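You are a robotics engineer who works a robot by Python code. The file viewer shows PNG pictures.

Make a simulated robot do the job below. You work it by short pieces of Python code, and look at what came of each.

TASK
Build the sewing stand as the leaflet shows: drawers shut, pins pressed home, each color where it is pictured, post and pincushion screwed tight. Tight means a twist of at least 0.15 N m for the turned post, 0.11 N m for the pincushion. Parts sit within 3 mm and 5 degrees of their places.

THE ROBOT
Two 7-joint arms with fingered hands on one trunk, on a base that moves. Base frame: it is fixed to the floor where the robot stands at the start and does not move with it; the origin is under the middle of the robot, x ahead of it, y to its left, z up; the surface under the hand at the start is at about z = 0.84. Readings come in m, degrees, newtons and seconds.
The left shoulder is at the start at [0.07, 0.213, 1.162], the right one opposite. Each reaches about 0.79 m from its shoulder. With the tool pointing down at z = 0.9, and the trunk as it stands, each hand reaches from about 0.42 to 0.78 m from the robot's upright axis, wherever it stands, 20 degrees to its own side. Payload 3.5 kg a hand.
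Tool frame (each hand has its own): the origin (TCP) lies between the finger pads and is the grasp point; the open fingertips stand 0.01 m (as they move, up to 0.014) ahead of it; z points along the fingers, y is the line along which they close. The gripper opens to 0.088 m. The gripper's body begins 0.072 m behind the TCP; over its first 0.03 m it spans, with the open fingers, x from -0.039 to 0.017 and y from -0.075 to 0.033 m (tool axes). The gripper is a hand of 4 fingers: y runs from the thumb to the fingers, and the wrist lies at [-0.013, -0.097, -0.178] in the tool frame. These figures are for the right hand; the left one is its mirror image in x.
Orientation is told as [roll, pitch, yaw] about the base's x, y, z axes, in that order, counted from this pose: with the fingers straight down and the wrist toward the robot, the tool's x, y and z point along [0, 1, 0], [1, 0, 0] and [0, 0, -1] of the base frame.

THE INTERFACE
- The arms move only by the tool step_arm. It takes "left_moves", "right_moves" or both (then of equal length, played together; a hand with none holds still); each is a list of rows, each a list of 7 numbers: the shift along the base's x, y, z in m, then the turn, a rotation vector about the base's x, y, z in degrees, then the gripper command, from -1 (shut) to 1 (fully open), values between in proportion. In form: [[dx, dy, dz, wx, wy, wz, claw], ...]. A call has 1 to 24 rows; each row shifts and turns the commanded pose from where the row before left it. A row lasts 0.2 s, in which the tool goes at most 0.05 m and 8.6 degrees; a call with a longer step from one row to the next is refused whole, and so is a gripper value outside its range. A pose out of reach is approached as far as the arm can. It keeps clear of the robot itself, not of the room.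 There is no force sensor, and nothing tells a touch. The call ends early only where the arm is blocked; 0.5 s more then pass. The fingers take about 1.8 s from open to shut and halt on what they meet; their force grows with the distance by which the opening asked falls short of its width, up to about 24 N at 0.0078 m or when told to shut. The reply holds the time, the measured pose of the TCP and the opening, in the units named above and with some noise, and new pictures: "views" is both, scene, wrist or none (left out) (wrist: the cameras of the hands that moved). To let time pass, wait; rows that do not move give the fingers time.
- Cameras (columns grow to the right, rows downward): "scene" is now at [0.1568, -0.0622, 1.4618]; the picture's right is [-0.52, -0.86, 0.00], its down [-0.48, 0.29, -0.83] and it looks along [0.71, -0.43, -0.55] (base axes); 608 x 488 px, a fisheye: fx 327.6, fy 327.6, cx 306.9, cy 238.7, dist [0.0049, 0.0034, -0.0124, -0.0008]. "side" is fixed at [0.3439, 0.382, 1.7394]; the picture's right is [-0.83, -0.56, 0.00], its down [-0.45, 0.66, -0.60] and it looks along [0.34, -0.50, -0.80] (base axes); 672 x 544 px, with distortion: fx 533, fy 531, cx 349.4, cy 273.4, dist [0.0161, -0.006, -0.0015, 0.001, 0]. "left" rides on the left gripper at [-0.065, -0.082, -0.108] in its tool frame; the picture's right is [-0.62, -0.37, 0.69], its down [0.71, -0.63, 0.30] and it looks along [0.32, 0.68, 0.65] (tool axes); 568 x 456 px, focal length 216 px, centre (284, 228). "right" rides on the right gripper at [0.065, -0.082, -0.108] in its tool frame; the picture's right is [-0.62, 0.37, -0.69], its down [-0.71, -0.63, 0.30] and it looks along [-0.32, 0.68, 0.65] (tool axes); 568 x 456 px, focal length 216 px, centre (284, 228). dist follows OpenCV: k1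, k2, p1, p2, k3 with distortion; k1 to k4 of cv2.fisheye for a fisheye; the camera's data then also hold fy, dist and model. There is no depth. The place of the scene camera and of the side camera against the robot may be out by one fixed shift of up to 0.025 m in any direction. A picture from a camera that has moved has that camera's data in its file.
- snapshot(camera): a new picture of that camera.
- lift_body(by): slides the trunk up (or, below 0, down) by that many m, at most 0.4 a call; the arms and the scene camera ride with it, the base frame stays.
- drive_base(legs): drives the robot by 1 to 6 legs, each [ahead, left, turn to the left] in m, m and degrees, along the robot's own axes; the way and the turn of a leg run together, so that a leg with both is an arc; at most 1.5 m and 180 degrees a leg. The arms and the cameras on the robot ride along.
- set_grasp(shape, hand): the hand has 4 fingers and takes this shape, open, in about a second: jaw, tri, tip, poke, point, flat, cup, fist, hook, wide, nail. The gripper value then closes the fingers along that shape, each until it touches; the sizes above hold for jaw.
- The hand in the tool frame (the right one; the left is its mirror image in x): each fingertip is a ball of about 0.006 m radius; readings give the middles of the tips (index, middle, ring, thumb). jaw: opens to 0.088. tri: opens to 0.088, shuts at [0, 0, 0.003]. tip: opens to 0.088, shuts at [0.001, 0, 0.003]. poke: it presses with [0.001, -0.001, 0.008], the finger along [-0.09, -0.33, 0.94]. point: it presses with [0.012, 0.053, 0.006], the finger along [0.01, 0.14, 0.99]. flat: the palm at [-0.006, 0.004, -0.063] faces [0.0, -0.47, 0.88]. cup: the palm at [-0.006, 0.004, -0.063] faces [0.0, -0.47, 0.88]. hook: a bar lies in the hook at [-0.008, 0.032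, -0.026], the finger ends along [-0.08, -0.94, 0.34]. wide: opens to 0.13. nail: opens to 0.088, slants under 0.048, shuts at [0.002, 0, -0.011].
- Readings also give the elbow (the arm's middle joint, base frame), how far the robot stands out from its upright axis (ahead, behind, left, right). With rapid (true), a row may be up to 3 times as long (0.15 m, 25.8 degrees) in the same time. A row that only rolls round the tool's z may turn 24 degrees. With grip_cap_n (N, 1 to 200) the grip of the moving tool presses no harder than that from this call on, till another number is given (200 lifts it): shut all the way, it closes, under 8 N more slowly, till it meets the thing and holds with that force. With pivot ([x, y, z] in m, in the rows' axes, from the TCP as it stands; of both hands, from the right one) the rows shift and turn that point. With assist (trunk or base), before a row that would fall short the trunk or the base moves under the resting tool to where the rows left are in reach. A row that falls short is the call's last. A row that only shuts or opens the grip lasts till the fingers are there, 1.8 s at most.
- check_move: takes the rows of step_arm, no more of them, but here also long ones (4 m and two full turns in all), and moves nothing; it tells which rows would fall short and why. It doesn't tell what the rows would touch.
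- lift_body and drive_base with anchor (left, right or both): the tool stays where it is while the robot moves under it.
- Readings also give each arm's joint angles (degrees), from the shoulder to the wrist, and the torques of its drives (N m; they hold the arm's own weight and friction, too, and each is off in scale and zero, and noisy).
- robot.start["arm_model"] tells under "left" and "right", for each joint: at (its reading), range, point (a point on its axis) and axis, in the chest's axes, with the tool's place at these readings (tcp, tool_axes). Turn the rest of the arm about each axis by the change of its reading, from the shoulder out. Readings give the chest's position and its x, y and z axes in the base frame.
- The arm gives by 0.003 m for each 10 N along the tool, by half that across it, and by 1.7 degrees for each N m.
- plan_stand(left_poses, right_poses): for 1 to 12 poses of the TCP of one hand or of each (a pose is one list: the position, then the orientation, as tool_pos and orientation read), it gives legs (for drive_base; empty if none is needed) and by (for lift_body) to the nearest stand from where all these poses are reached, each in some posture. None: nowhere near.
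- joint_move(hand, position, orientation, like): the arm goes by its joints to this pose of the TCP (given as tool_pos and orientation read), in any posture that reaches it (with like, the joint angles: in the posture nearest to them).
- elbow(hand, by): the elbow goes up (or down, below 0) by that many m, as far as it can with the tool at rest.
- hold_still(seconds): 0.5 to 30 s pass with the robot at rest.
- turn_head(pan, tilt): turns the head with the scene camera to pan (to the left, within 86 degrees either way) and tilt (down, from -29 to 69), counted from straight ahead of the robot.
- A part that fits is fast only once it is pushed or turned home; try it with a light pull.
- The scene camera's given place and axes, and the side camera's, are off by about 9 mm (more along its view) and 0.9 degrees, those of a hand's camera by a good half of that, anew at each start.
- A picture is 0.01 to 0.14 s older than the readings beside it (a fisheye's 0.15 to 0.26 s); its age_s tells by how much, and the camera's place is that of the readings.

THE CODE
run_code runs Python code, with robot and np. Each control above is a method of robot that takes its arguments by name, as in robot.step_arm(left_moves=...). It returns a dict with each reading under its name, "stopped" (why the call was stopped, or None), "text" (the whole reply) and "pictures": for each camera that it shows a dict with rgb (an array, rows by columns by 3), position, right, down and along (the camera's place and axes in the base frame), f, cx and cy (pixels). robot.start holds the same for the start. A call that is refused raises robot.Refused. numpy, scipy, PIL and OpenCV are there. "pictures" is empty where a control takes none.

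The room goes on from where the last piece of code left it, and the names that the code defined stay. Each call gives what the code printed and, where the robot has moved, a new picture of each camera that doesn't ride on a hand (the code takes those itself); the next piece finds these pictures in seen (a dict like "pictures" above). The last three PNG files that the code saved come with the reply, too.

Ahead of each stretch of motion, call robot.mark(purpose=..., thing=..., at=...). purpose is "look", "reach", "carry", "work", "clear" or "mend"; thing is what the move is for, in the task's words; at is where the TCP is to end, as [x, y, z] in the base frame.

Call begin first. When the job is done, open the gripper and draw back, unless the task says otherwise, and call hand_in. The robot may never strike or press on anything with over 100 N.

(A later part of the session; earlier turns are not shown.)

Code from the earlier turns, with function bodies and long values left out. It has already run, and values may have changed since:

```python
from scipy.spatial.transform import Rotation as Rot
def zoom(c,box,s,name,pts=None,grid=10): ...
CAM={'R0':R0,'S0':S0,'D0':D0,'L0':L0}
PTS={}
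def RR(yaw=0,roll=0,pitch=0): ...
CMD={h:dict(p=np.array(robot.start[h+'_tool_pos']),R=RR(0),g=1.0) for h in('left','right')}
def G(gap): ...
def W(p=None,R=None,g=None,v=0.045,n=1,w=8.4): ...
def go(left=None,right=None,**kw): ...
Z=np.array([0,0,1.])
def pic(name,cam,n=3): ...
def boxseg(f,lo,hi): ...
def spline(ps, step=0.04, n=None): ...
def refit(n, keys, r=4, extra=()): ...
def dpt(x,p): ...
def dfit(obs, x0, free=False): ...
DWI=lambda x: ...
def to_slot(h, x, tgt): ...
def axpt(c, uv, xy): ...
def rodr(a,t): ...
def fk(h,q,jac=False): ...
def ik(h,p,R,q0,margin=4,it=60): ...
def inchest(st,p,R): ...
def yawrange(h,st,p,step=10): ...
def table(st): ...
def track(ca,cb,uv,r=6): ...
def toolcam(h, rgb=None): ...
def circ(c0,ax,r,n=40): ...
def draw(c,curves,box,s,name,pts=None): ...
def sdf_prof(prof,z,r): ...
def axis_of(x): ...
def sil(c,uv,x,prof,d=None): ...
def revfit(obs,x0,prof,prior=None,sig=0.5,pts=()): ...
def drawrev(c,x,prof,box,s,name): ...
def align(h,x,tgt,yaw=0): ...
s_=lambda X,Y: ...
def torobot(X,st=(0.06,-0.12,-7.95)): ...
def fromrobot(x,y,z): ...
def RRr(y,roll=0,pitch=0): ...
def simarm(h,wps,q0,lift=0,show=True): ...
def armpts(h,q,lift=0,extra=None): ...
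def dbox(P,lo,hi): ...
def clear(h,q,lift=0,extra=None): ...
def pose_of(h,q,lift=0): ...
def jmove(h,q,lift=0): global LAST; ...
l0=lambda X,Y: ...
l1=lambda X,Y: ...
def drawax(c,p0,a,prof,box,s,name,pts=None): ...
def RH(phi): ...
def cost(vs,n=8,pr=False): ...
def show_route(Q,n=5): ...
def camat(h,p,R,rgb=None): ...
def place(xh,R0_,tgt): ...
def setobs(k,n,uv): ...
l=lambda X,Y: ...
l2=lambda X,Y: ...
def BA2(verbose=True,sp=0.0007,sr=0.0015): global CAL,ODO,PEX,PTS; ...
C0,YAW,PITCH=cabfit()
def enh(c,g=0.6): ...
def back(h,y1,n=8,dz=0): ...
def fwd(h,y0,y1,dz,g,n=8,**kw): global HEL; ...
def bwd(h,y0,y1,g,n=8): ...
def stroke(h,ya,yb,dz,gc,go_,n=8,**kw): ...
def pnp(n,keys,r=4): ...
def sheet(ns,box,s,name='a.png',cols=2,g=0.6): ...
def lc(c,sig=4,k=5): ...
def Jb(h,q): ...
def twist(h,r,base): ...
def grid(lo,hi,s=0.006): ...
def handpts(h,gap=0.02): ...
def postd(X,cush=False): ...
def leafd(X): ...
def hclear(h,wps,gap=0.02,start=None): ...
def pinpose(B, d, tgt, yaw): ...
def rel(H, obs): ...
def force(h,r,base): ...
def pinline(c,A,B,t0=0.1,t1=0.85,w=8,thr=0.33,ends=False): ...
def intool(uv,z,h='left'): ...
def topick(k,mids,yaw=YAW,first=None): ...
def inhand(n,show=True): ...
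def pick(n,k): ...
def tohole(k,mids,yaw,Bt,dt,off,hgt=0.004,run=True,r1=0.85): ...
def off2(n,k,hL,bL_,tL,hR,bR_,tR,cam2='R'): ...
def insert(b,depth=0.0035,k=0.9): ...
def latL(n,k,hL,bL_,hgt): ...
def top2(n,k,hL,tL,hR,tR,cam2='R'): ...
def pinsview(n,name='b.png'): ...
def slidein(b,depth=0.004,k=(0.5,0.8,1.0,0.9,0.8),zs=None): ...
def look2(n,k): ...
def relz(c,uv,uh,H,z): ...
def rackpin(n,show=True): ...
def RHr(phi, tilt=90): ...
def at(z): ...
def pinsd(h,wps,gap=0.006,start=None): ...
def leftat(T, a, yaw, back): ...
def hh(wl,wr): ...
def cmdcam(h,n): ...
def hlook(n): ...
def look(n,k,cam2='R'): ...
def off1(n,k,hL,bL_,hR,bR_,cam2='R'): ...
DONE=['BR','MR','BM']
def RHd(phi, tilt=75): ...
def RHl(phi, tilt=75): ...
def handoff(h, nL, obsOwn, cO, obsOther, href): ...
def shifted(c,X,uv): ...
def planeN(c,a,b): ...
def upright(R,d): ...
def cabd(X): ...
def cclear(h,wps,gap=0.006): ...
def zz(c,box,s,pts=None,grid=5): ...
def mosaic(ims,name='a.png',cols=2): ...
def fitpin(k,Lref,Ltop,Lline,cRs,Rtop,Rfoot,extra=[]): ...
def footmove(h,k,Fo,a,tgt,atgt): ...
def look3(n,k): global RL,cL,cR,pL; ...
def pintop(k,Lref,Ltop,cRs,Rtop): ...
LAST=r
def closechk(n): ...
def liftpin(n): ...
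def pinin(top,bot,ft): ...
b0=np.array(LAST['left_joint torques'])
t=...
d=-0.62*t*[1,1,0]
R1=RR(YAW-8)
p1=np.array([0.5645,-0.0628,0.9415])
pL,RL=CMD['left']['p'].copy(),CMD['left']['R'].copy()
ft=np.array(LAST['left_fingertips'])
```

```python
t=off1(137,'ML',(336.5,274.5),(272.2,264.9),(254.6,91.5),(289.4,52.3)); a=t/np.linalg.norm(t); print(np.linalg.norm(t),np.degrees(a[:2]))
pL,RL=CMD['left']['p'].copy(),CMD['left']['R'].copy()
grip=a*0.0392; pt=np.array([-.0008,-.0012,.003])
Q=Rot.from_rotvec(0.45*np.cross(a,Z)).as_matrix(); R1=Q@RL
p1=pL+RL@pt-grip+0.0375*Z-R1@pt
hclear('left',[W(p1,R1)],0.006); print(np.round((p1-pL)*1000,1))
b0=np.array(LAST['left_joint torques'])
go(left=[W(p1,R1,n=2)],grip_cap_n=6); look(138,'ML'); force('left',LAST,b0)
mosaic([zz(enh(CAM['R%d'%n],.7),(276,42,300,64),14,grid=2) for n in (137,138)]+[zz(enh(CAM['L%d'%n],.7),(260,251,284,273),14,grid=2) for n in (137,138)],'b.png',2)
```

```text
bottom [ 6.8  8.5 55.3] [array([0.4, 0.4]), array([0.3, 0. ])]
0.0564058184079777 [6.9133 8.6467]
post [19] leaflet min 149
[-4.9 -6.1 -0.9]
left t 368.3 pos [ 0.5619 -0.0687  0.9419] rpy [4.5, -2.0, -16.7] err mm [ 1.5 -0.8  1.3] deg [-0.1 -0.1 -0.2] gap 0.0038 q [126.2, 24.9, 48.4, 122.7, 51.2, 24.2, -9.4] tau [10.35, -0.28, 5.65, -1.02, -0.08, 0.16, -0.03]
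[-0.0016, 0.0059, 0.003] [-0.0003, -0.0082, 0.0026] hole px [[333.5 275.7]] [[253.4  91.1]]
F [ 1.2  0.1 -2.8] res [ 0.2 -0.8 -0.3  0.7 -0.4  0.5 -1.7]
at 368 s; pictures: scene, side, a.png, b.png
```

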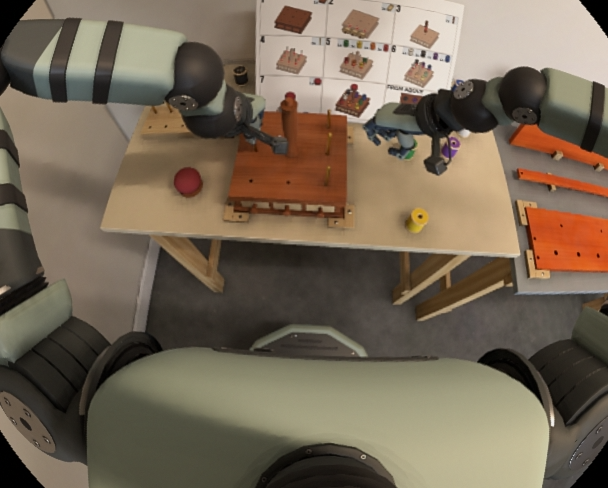

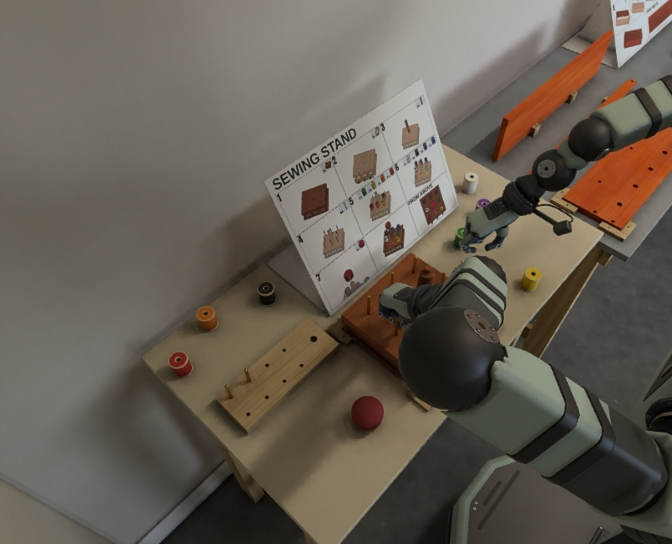

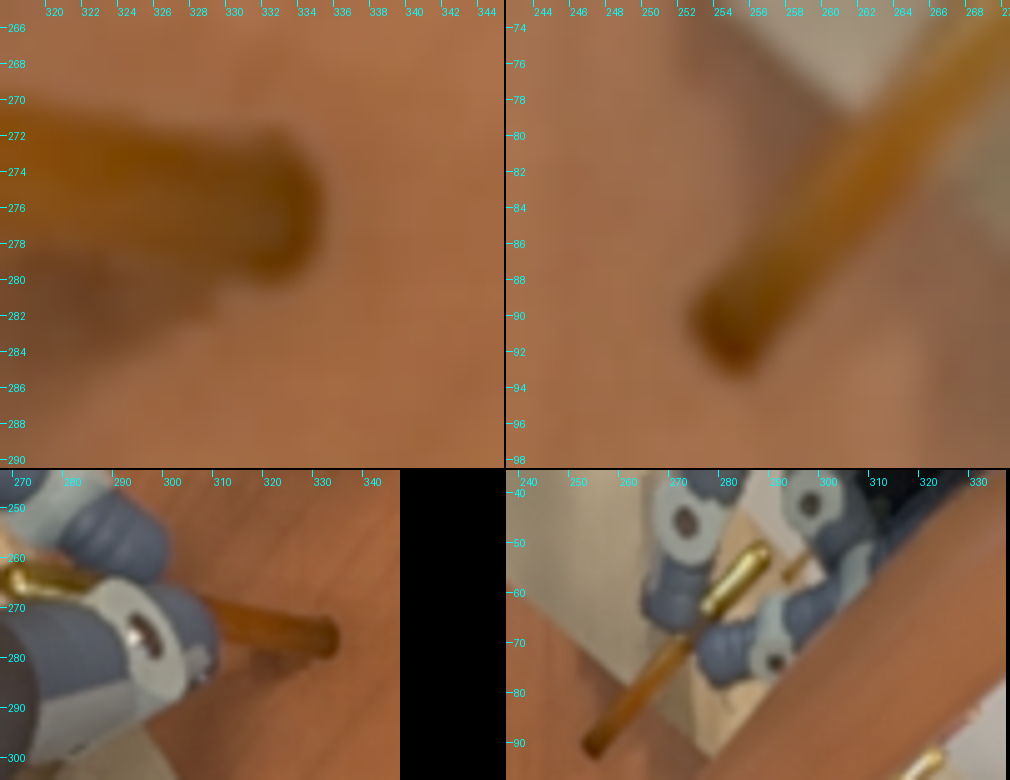

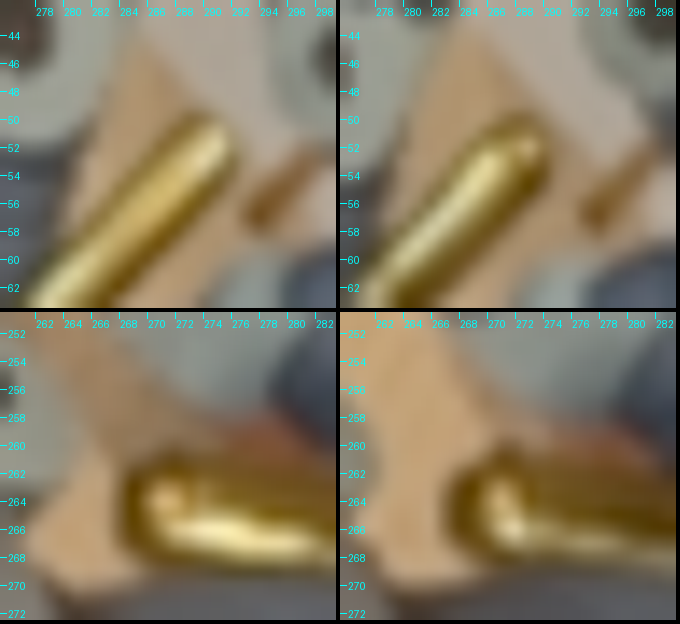

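```python
t=off1(138,'ML',(332.0,276.1),(271.0,264.6),(254.5,91.2),(287.5,52.6)); a=t/np.linalg.norm(t); print(np.linalg.norm(t),np.degrees(a[:2]))
```

```text
bottom [ 1.6  1.9 56.2] [array([0.7, 0.5]), array([ 0.4, -0. ])]
0.05626977158267137 [1.6186 1.9588]
at 368 s; pictures: none, as the robot has not moved
```

```python
pL,RL=CMD['left']['p'].copy(),CMD['left']['R'].copy()
p1=pL-0.68*t*[1,1,0]
robot.mark(purpose='clear',thing='pin',at=[float(v) for v in p1+0.03*Z])
go(left=[W(p1),W(p1),W(g=G(0.018)),W(p1+0.014*Z),W(p1+0.032*Z,RR(YAW-8))],grip_cap_n=6)
pic('L139','left',4); pic('R139','right',4)
mosaic([zz(enh(CAM['L139'],.7),(280,240,380,305),10)],'a.png',1); zoom(enh(CAM['R139'],.7),(245,28,315,100),12,'b.png',grid=5)
```

```text
left t 370.3 pos [ 0.562  -0.0709  0.9758] rpy [-0.3, 0.1, -16.5] err mm [ 2.7 -1.7  3.2] deg [-0.3  0.2 -0.1] gap 0.0184 q [130.7, 29.6, 50.5, 122.0, 49.7, 15.4, -12.0] tau [10.48, -0.32, 6.0, -1.01, -0.35, 0.39, 0.01]
at 370 s; pictures: scene, side, a.png, b.png
```

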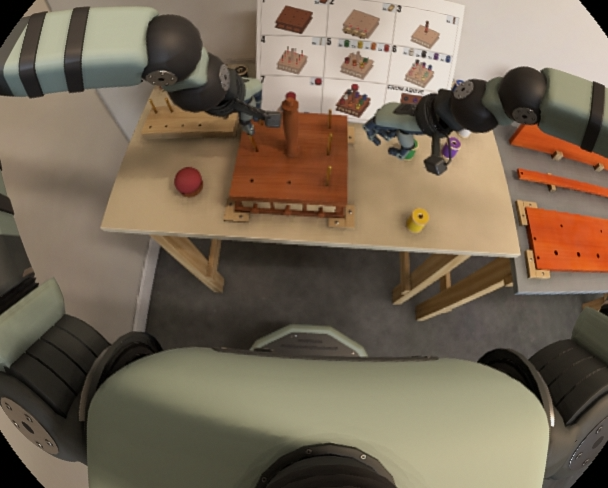

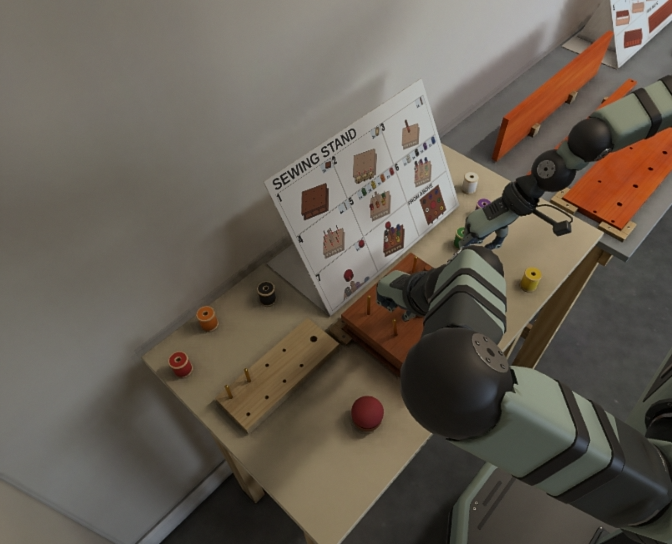

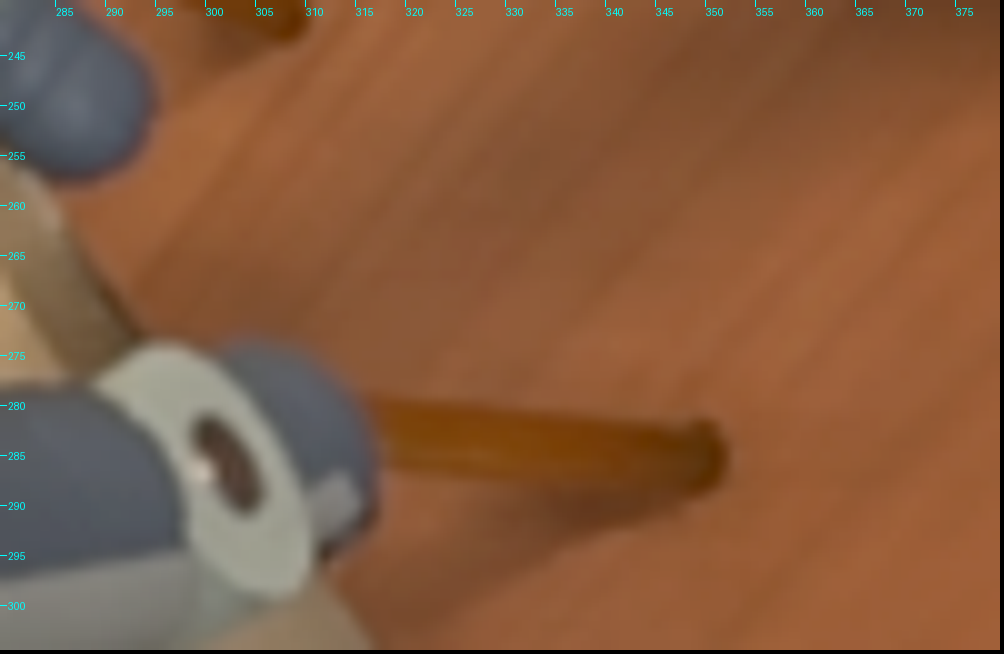

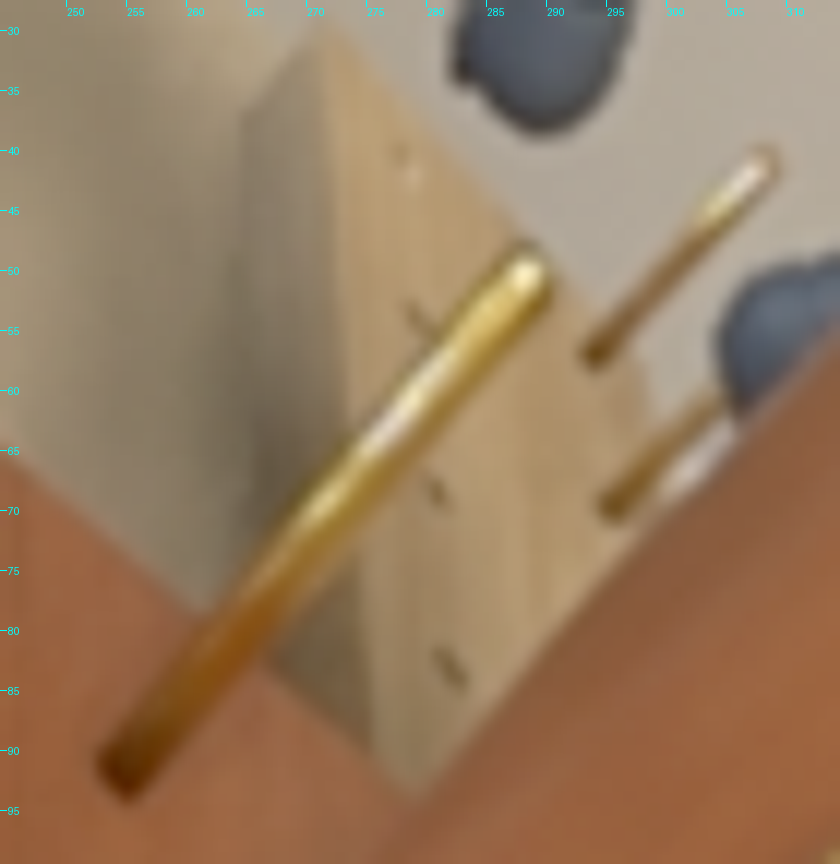

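```python
DONE.append('ML')
p0=CMD['left']['p'].copy()
wl,pg=topick('tb1',[np.array([0.585,-0.01,0.988]),np.array([0.68,0.10,0.972])],first=[W(p0+[0.002,0.006,0.008],g=G(0.019))])
pg=pg+0.0006*RR(YAW)[:,0]
wl[-1]['p']=pg; wl[-2]['p']=pg+0.004*Z
hclear('left',wl,0.019); pinsd('left',wl,0.019)
robot.mark(purpose='reach',thing='pin',at=[float(v) for v in pg])
go(left=wl)
pic('L140','left',4); M,T,Bs=rackpin('L140'); print(LAST['left_fingertips'])
```

```text
post [ 37  61  75  84 100 124 150 171 190 200 204 204 204] leaflet min 159
pins [ 14  23  44  69  97 126 137 148 153 153 148 146 146]
left t 373.1 pos [0.7344 0.1408 0.8939] rpy [-0.2, 0.2, -8.5] err mm [-0.1 -0.3  0.9] deg [-0.2  0.2 -0.1] gap 0.0195 q [112.3, 43.5, 37.8, 76.0, 26.6, -2.2, -51.1] tau [13.38, -2.58, 6.11, -1.5, -0.8, 0.23, -0.05]
L140 top [279.8 259. ] base [319.7 271.4] w 7.3 T [ -1.6   0.2 -11.9] B [-0.4  0.9 31.4] at tips [-1.2  0.5]
[[-0.0001, 0.015, 0.0034], [0.007, -0.0033, -0.039], [0.0211, -0.0063, -0.0459], [-0.0007, -0.016, 0.0022]]
at 373 s; pictures: scene, side, a.png
```

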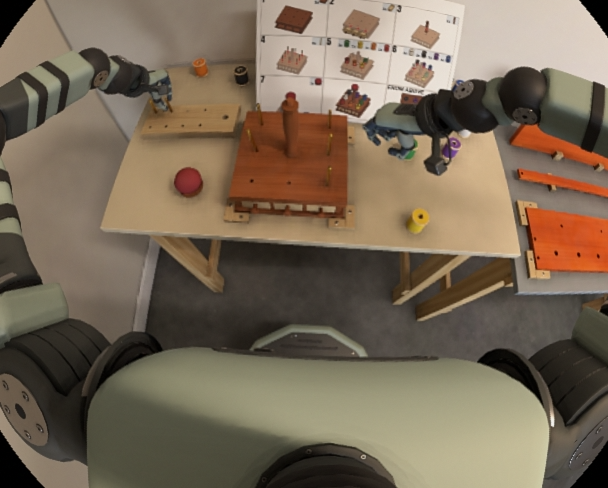

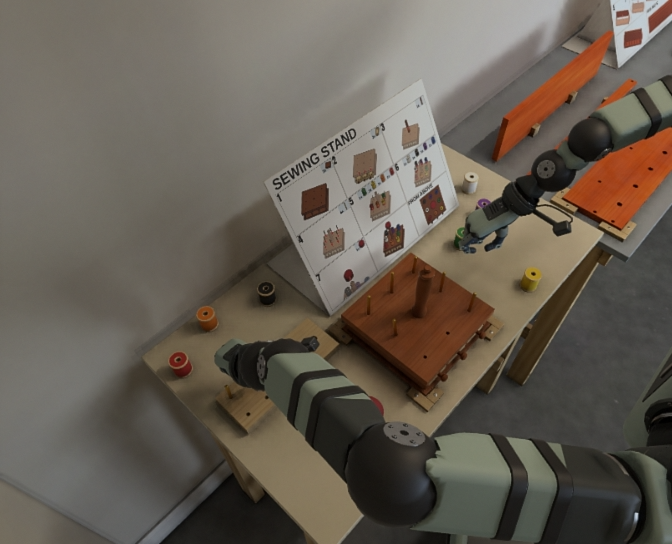

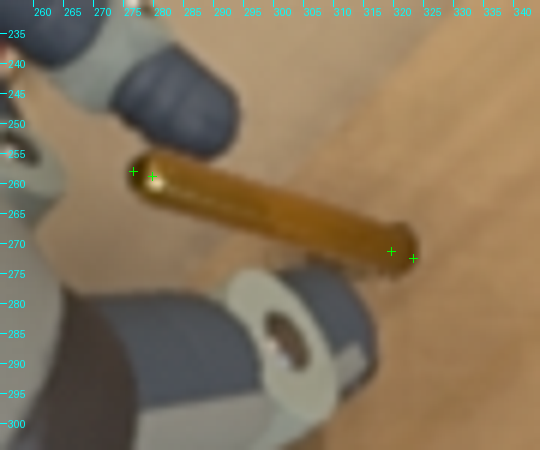

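```python
def closechk(n,gap=0.0018):
    go(left=[W(g=G(gap))],grip_cap_n=6,quiet=True); pic('L%d'%n,'left',4); ft=np.array(LAST['left_fingertips']); print(ft[[0,3]].tolist(),'tips apart',round(np.linalg.norm(ft[0]-ft[3])*1000,1),LAST['left_finger_gap'])
    return np.linalg.norm(ft[0]-ft[3])
robot.mark(purpose='carry',thing='pin',at=[float(v) for v in PTS['FM']+0.043*Z])
if closechk(141)>0.0138:
    Bt,bot=liftpin(142)
    sheet(['L141','L142'],(268,240,340,295),7,'b.png',cols=2,g=0.7)
else: sheet(['L141'],(268,240,340,295),10,'b.png',cols=1,g=0.7)
```

```text
[[-0.0016, 0.0077, 0.0032], [0.0001, -0.0068, 0.002]] tips apart 14.6 0.0061
left t 375.9 pos [0.7336 0.1415 0.9647] rpy [-0.2, 0.2, -8.5] err mm [-0.9  0.4  1.7] deg [-0.2  0.2 -0.1] gap 0.0061 q [121.4, 44.0, 39.0, 77.2, 34.8, -6.8, -51.7] tau [12.68, -3.75, 6.55, -2.06, -0.73, 0.04, -0.08]
[[-0.0016, 0.0077, 0.0032], [-0.0007, -0.0081, 0.0026]] 15.8
L142 bottom px [331.  275.6] tool [ 0.2  0.6 47. ] w 5.6
at 376 s; pictures: scene, side, a.png, b.png
```

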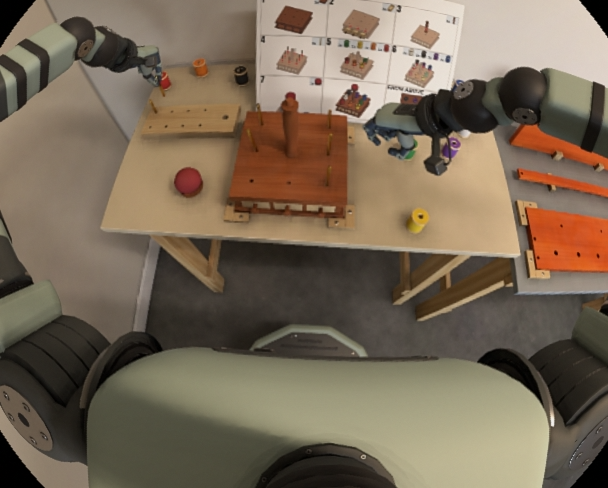

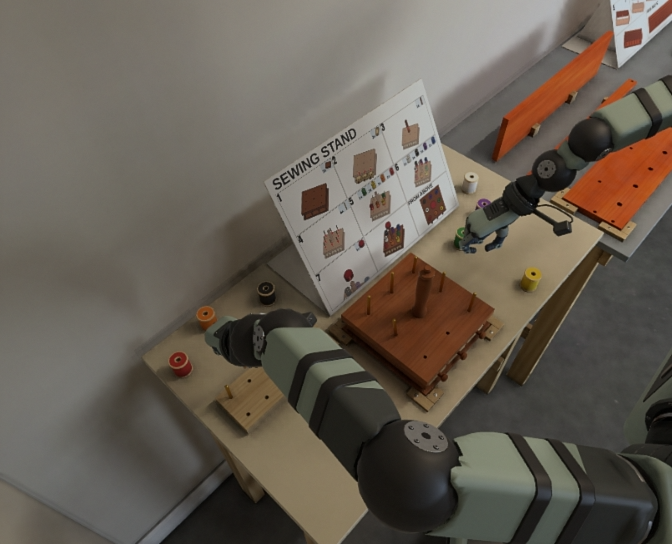

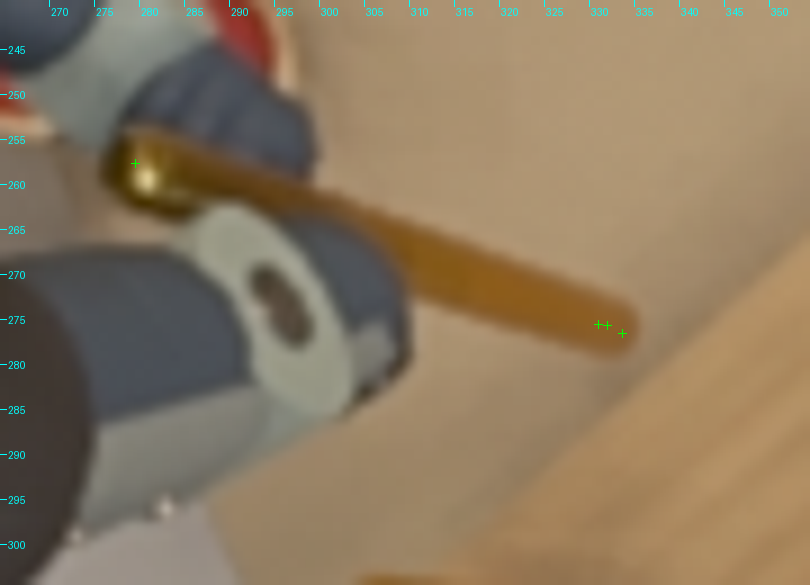

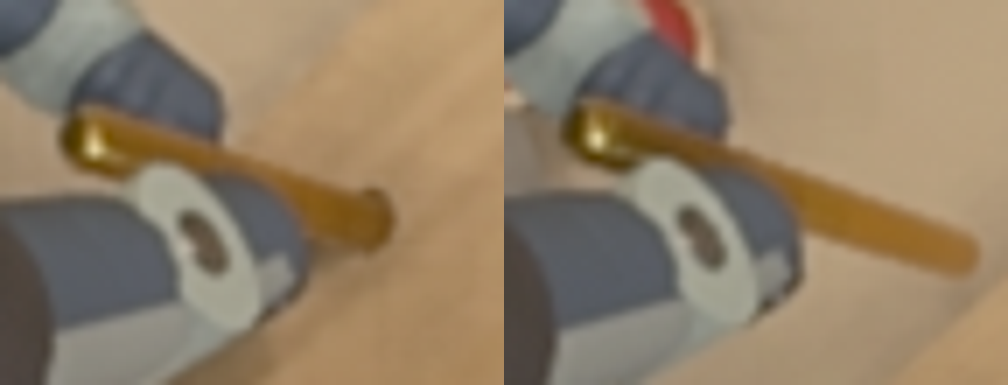

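```python
T,B=pinin((280.0,258.3),(332.3,275.9),np.array(LAST['left_fingertips'])); dt=B-T
wl=tohole('FM',[np.array([0.62,0.085,0.975]),np.array([0.50,-0.01,0.978]),np.array([0.478,-0.10,0.972])],YAW-8,B,dt,np.array([-0.0003,0.001,0]),hgt=0.0055,run=False)
pinsd('left',wl); hh(wl,[W()])
go(left=wl,grip_cap_n=6)
look(143,'FM')
```

```text
T [ -2.2   0.1 -12.4] B [-1.1 -1.1 45.6] at tips [-1.9 -0.2  3. ] tips [-1.2 -0.2  2.9]
14 [ 0.4858 -0.1213  0.9512]
post [192 178 161 144 131 127 111  83  55  32  22   8   8   8] leaflet min 211
pins [164 155 144 135 126  96  73  59  54  52  50  47  43  41]
hands [318 305 288 270 253 235 219 201 171 141 115  91  91  91]
left t 379.1 pos [ 0.485  -0.1227  0.9516] rpy [-1.3, -1.0, -16.2] err mm [-0.8 -1.4  0.4] deg [-0.1  0.2  0.2] gap 0.0071 q [130.6, 14.0, 53.9, 133.2, 54.7, 23.4, 14.7] tau [9.7, 1.78, 5.04, -1.09, 0.02, 0.43, -0.09]
[-0.0016, 0.0077, 0.0032] [-0.0007, -0.0081, 0.0026] hole px [[338.7 278.2]] [[195.4  96.8]]
at 379 s; pictures: scene, side, a.png
```

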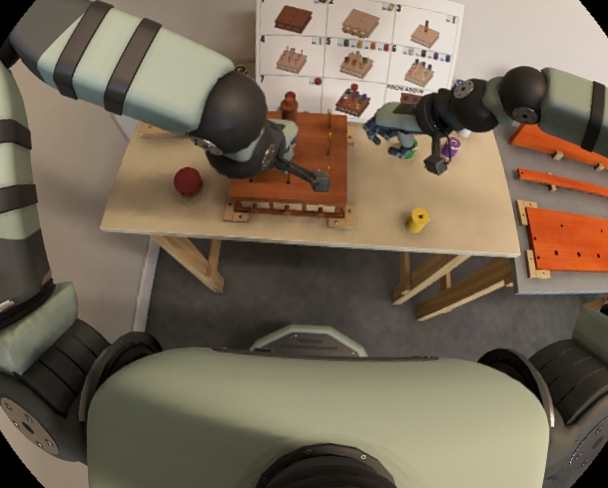

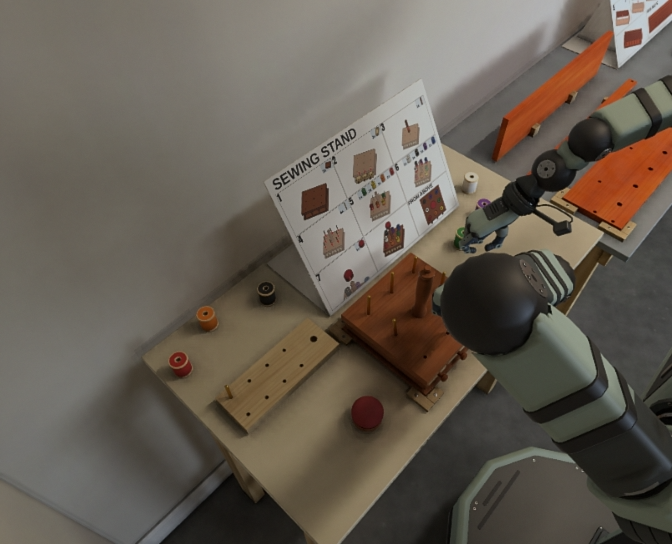

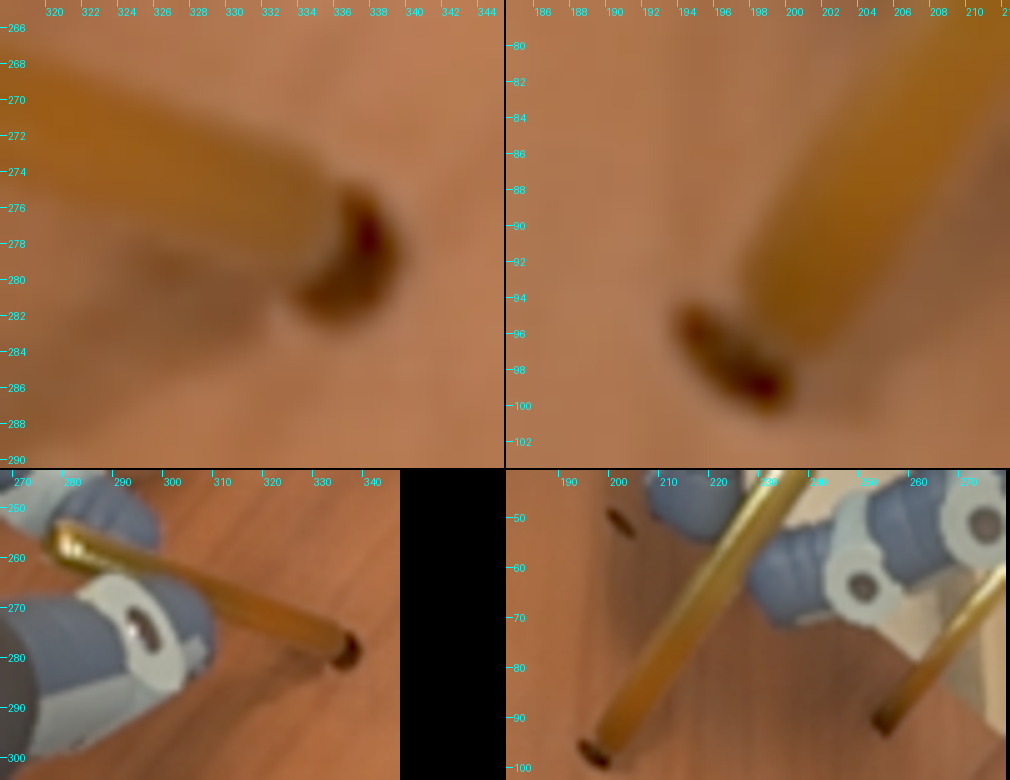

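```python
b=off1(143,'FM',(336.3,278.5),(333.1,276.0),(197.1,97.2),(200.6,93.7))
p1=CMD['left']['p']-b*[1,1,0]-(b[2]-0.0022)*Z
go(left=[W(p1)],grip_cap_n=6); look(144,'FM')
```

```text
bottom [ 0.2 -1.   5.9] [array([-0.3, -0.2]), array([-0.3, -0. ])]
left t 379.6 pos [ 0.4849 -0.1224  0.9478] rpy [-1.3, -1.1, -16.2] err mm [-0.6 -2.1  0.2] deg [-0.2  0.1  0.2] gap 0.0071 q [130.1, 13.7, 53.6, 133.4, 54.7, 24.3, 15.1] tau [9.9, 1.1, 4.89, -1.04, 0.12, 0.35, -0.08]
[-0.0016, 0.0077, 0.0032] [-0.0007, -0.0081, 0.0026] hole px [[334.1 276.4]] [[195.1  96.3]]
at 380 s; pictures: scene, side, a.png
```

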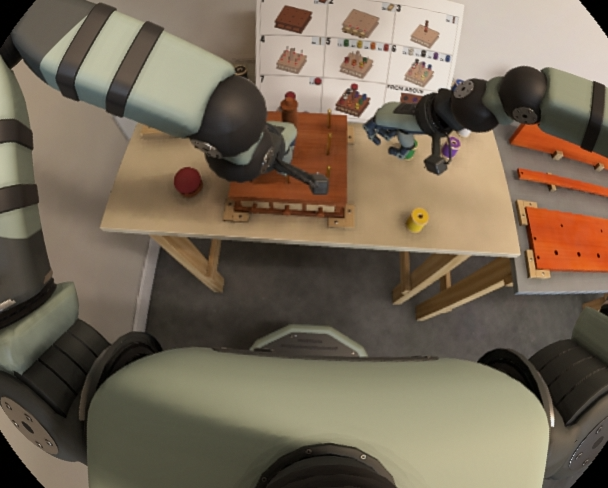

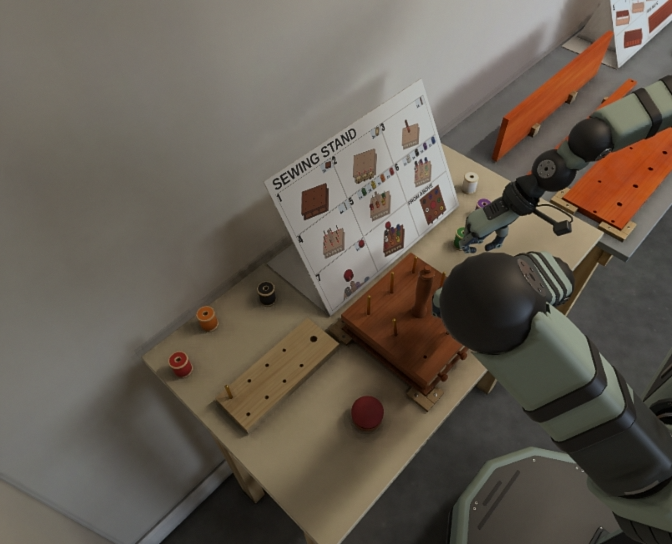

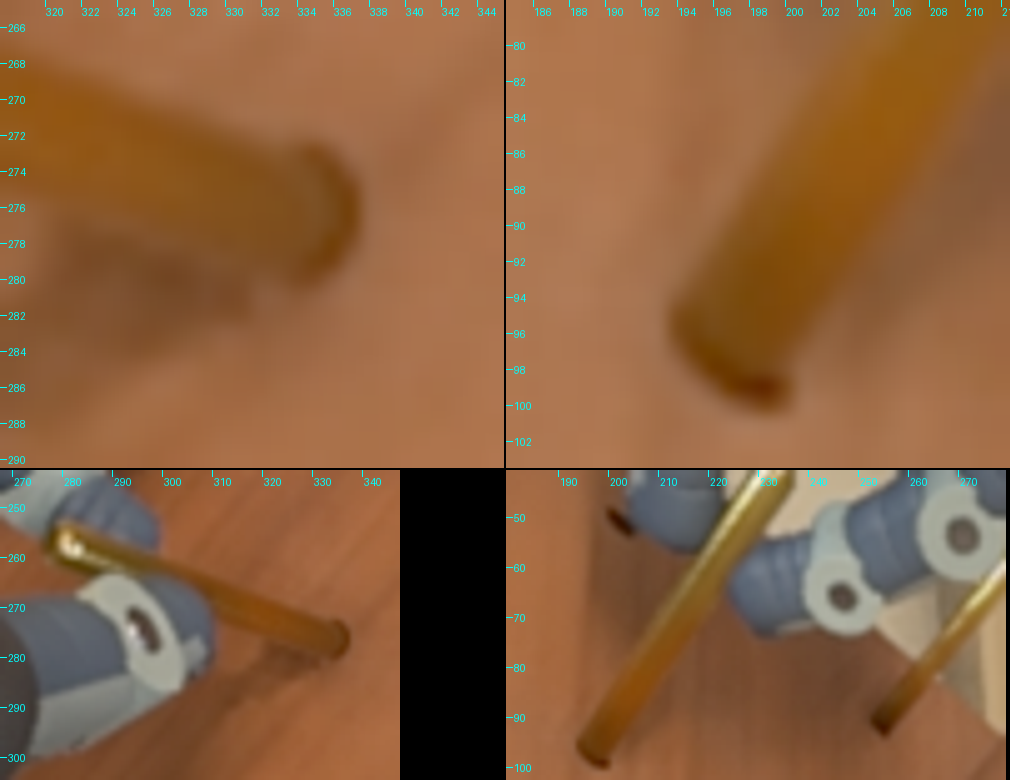

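```python
b=off1(144,'FM',(334.1,276.5),(333.1,276.0),(197.1,97.2),(197.4,95.9))
go(left=[W(CMD['left']['p']-0.7*b*[1,1,0]-(b[2]+0.0008)*Z)],grip_cap_n=6); look(145,'FM')
mosaic([zz(enh(CAM['R%d'%n],.7),(222,18,250,44),14,grid=2) for n in (144,145)],'b.png',2)
```

```text
bottom [-0.3 -0.2  1.7] [array([0.2, 0.1]), array([0.2, 0. ])]
left t 380.1 pos [ 0.486  -0.1208  0.9451] rpy [-1.3, -1.0, -16.2] err mm [ 0.3 -0.6 -0. ] deg [-0.1  0.2  0.2] gap 0.0071 q [129.7, 13.7, 53.3, 133.3, 54.6, 24.7, 15.0] tau [10.0, 1.04, 4.95, -0.7, 0.1, 0.3, -0.06]
[-0.0016, 0.0077, 0.0032] [-0.0007, -0.0081, 0.0026] hole px [[332.8 277.1]] [[195.2  96.3]]
at 380 s; pictures: scene, side, a.png, b.png
```

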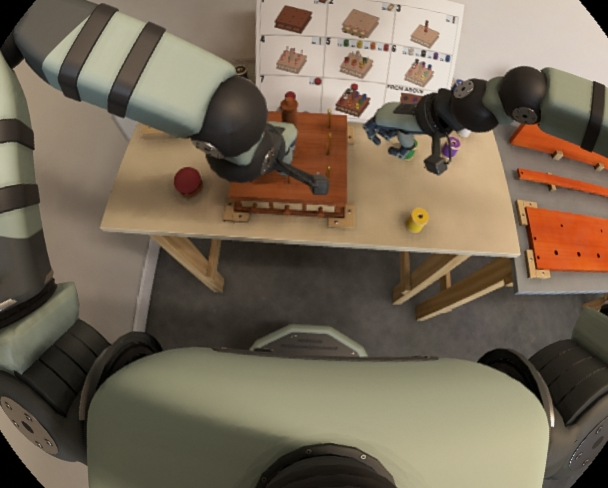

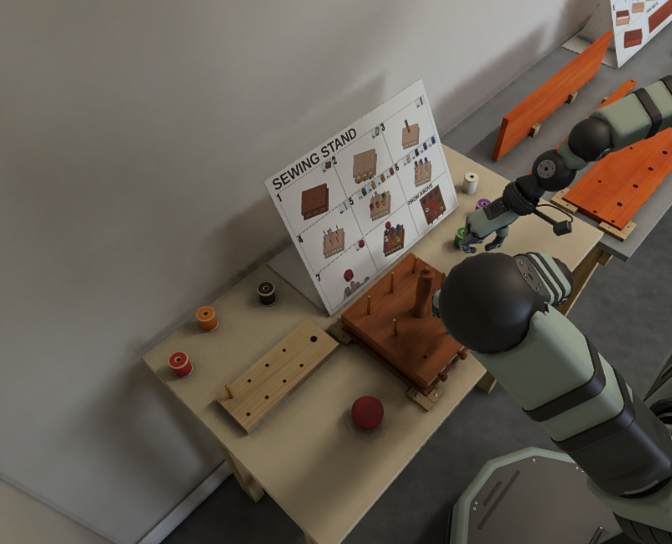

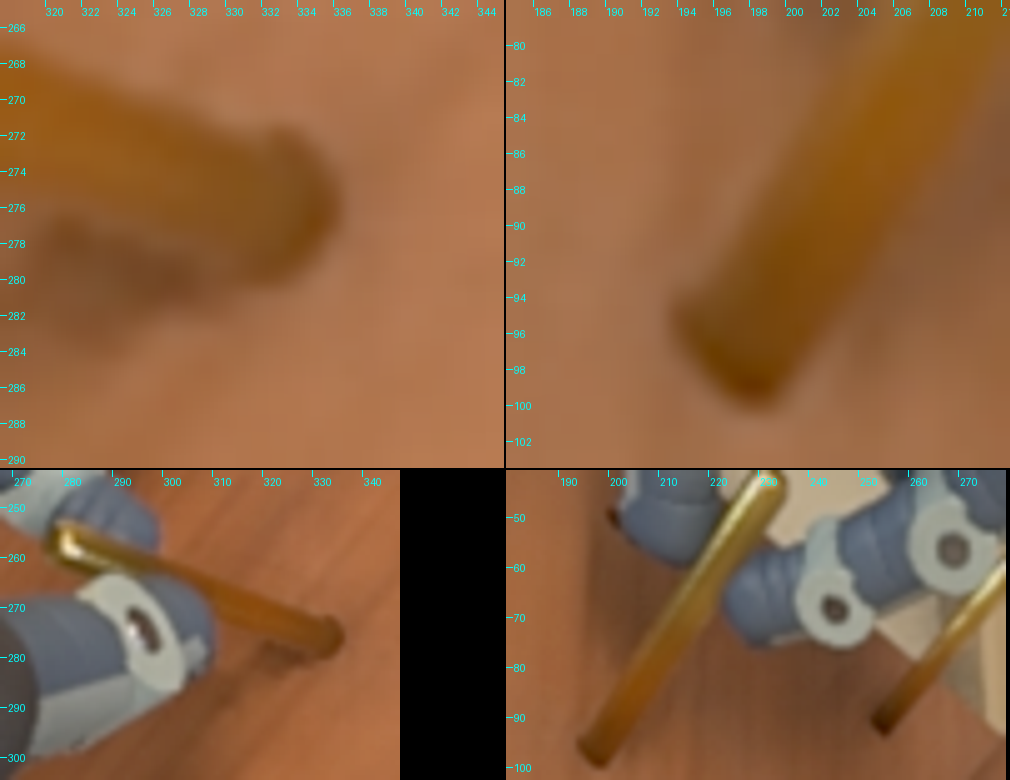

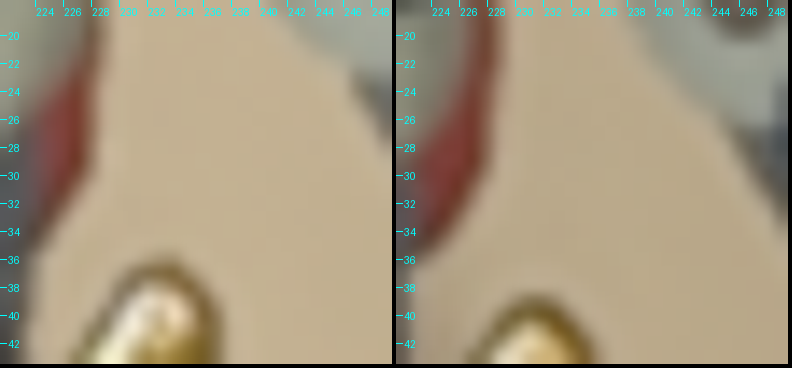

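```python
t=off1(145,'FM',(332.8,275.9),(281.0,257.3),(197.1,97.2),(231.4,43.0)); b0=np.array(LAST['left_joint torques'])
go(left=[W(CMD['left']['p']-0.5*t*[1,1,0]-0.0036*Z)],grip_cap_n=6); look(146,'FM'); force('left',LAST,b0)
mosaic([zz(enh(CAM['R%d'%n],.7),(218,32,246,58),14,grid=2) for n in (145,146)],'b.png',2)
```

```text
bottom [ 0.2 -0.6 57.6] [array([0.4, 0.2]), array([ 0.3, -0.1])]
left t 380.7 pos [ 0.4872 -0.1206  0.9421] rpy [-1.3, -1.0, -16.2] err mm [ 1.6 -0.7  0.6] deg [-0.1  0.2  0.2] gap 0.0073 q [129.1, 13.6, 52.9, 133.0, 54.3, 25.3, 14.6] tau [9.67, 0.83, 4.71, -0.64, 0.12, 0.28, -0.05]
[-0.0016, 0.0077, 0.0032] [-0.0002, -0.0072, 0.0023] hole px [[333.2 275.2]] [[195.1  96.3]]
F [ 0.6 -0.2 -1.3] res [ 0.   0.3  0.  -0.2 -0.1 -0.1 -0.4]
at 381 s; pictures: scene, side, a.png, b.png
```

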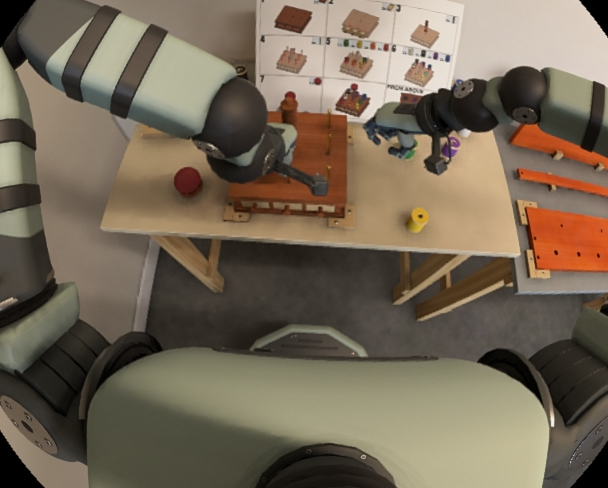

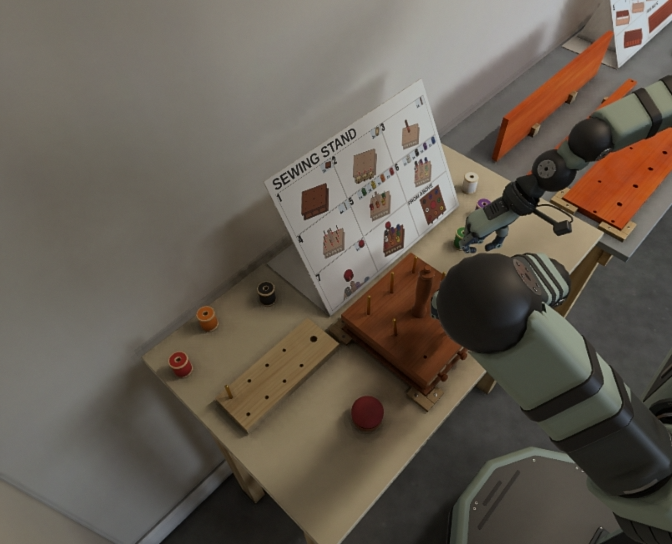

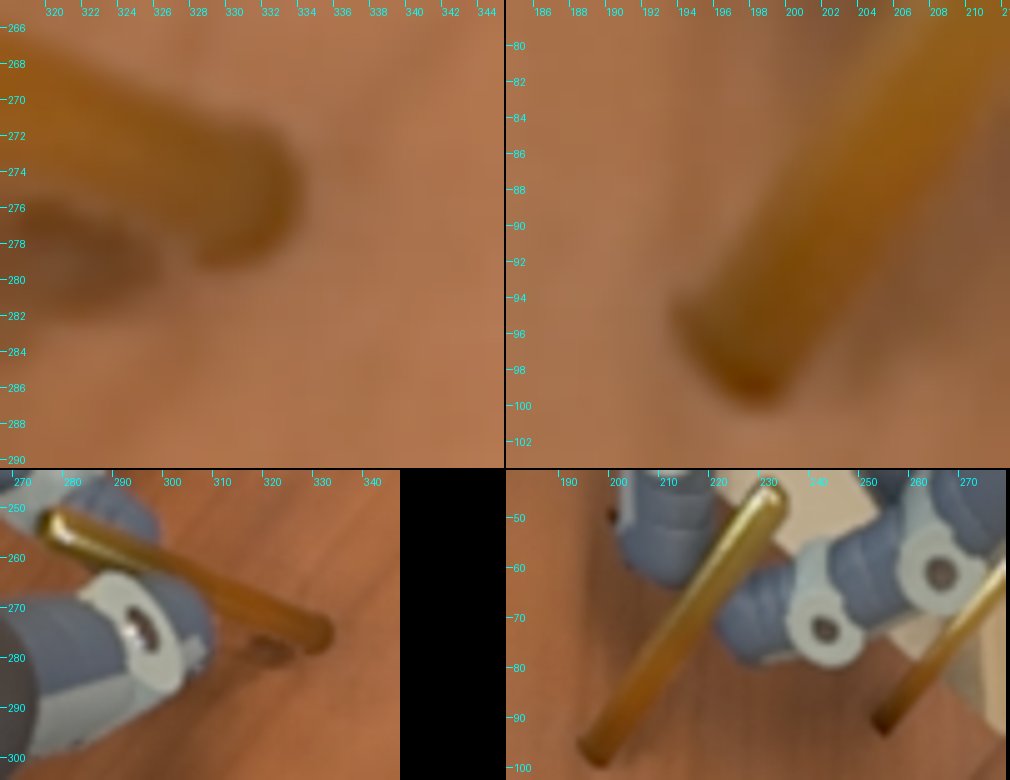

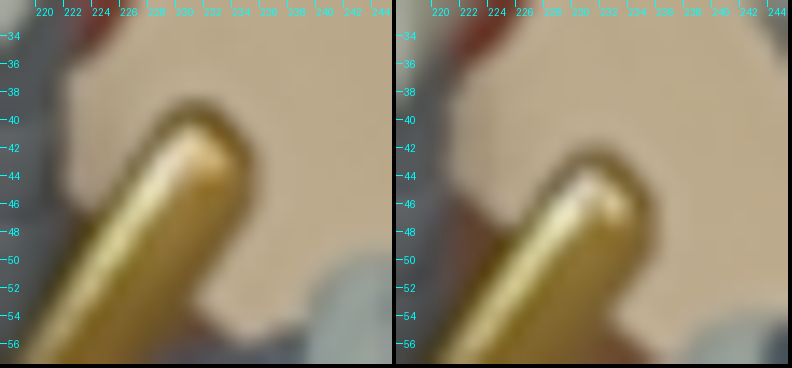

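```python
t=off1(146,'FM',(331.0,275.2),(279.2,254.6),(197.1,97.2),(231.6,46.2)); print(np.degrees(t[:2]/t[2]))
```

```text
bottom [ 1.2 -1.  56. ] [array([0.3, 0.2]), array([ 0.2, -0.1])]
[ 1.2504 -1.0104]
at 381 s; pictures: none, as the robot has not moved
```

```python
DONE.append('FM')
p0=CMD['left']['p'].copy()
wl,pg=topick('tb0',[np.array([0.485,-0.07,0.99]),np.array([0.54,0.03,0.99]),np.array([0.68,0.145,0.972])],first=[W(g=G(0.019)),W(p0+0.026*Z+[-0.001,0,0])])
pg=pg+0.0002*RR(YAW)[:,0]
wl[-1]['p']=pg; wl[-2]['p']=pg+0.004*Z
hclear('left',wl,0.019); pinsd('left',wl,0.019)
robot.mark(purpose='clear',thing='pin',at=[float(v) for v in wl[1]['p']]); go(left=wl[:2],quiet=True)
robot.mark(purpose='reach',thing='pin',at=[float(v) for v in pg])
go(left=wl[2:])
pic('L147','left',4); M,T,Bs=rackpin('L147'); print(LAST['left_fingertips'])
```

```text
post [  8   9  16  28  48  74 107 131 140 155 175 196 214 231 241 245 245 245] leaflet min 205
pins [  0   1  18  41  52  51  68  95 128 149 158 172 183 190 192 189 187 187]
left t 386.7 pos [0.7402 0.1807 0.8954] rpy [-0.1, 0.1, -8.4] err mm [-0.2 -1.4  2.4] deg [-0.1  0.1 -0. ] gap 0.0161 q [111.8, 45.6, 36.3, 70.9, 24.9, -6.9, -55.0] tau [13.54, -2.19, 5.84, -1.47, -0.68, 0.18, -0.04]
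L147 top [278.8 261.9] base [318.7 273.6] w 7.2 T [  0.3  -0.3 -11.5] B [ 1.5  0.5 31.8] at tips [ 0.7 -0.1]
[[0.0003, 0.0153, 0.0033], [0.0076, -0.0029, -0.0398], [0.0207, -0.0063, -0.0471], [-0.0011, -0.0155, 0.0018]]
at 387 s; pictures: scene, side, a.png
```

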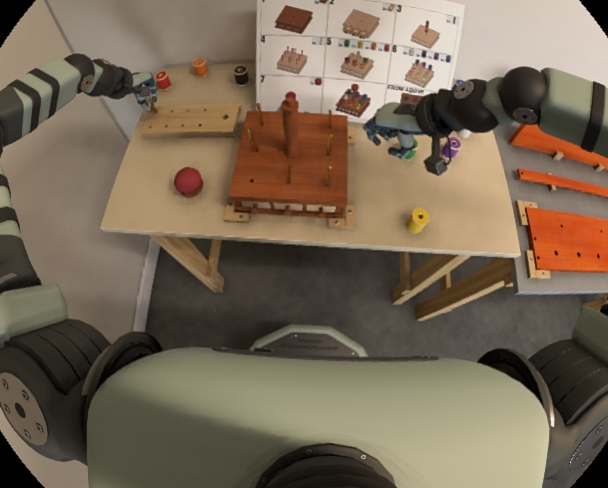

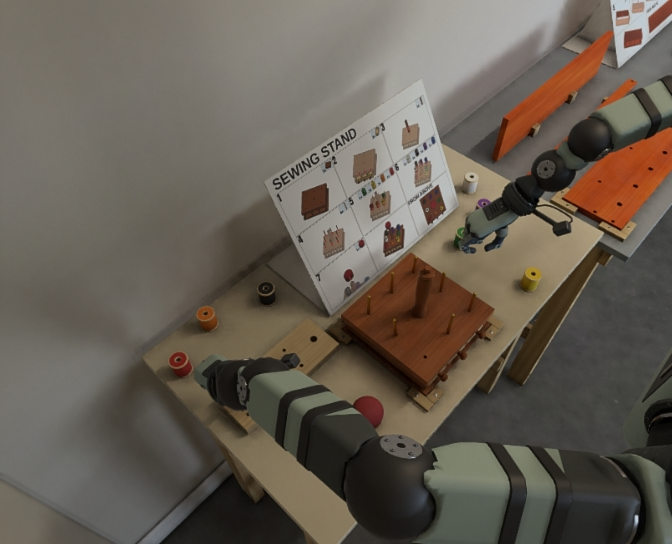

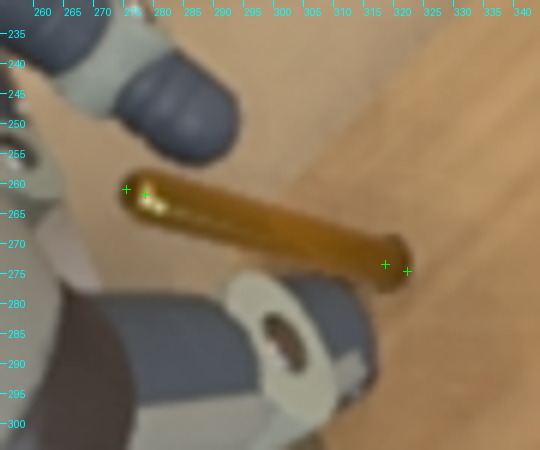

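```python
R=RR(YAW); go(left=[W(CMD['left']['p']+0.0015*R[:,0]-0.0004*R[:,1])])
pic('L148','left',4); M,T,Bs=rackpin('L148')
if -0.0017<M[0]<-0.0001:
    robot.mark(purpose='carry',thing='pin',at=[float(v) for v in PTS['FL']+0.043*Z])
    if closechk(149)>0.0138:
        Bt,bot=liftpin(150)
        sheet(['L149','L150'],(268,240,340,295),7,'b.png',cols=2,g=0.7)
```

```text
left t 387.4 pos [0.7384 0.1835 0.8922] rpy [-0.1, 0.2, -8.4] err mm [-1.8 -0.2 -0.8] deg [-0.1  0.2 -0. ] gap 0.0161 q [111.1, 46.5, 38.3, 70.8, 26.2, -6.5, -56.4] tau [13.77, -2.51, 6.25, -1.77, -0.8, 0.08, -0.09]
L148 top [278.1 258.4] base [318.3 270.8] w 7.1 T [ -1.    1.2 -12.4] B [ 0.1  1.9 30.9] at tips [-0.6  1.4]
[[-0.0017, 0.0058, 0.0029], [-0.0008, -0.0083, 0.0018]] tips apart 14.2 0.0036
left t 390.0 pos [0.7402 0.1851 0.965 ] rpy [-0.1, 0.1, -8.4] err mm [-0.   1.4  2. ] deg [-0.1  0.1 -0. ] gap 0.0014 q [121.5, 46.3, 36.8, 71.8, 33.4, -11.6, -56.6] tau [12.92, -4.51, 6.24, -2.03, -0.82, 0.05, -0.1]
[[-0.0005, 0.0076, 0.0039], [-0.0008, -0.0083, 0.0018]] 16.0
L150 bottom px [332.8 277.8] tool [-0.  -1.7 47. ] w 5.4
at 390 s; pictures: scene, side, a.png, b.png
```

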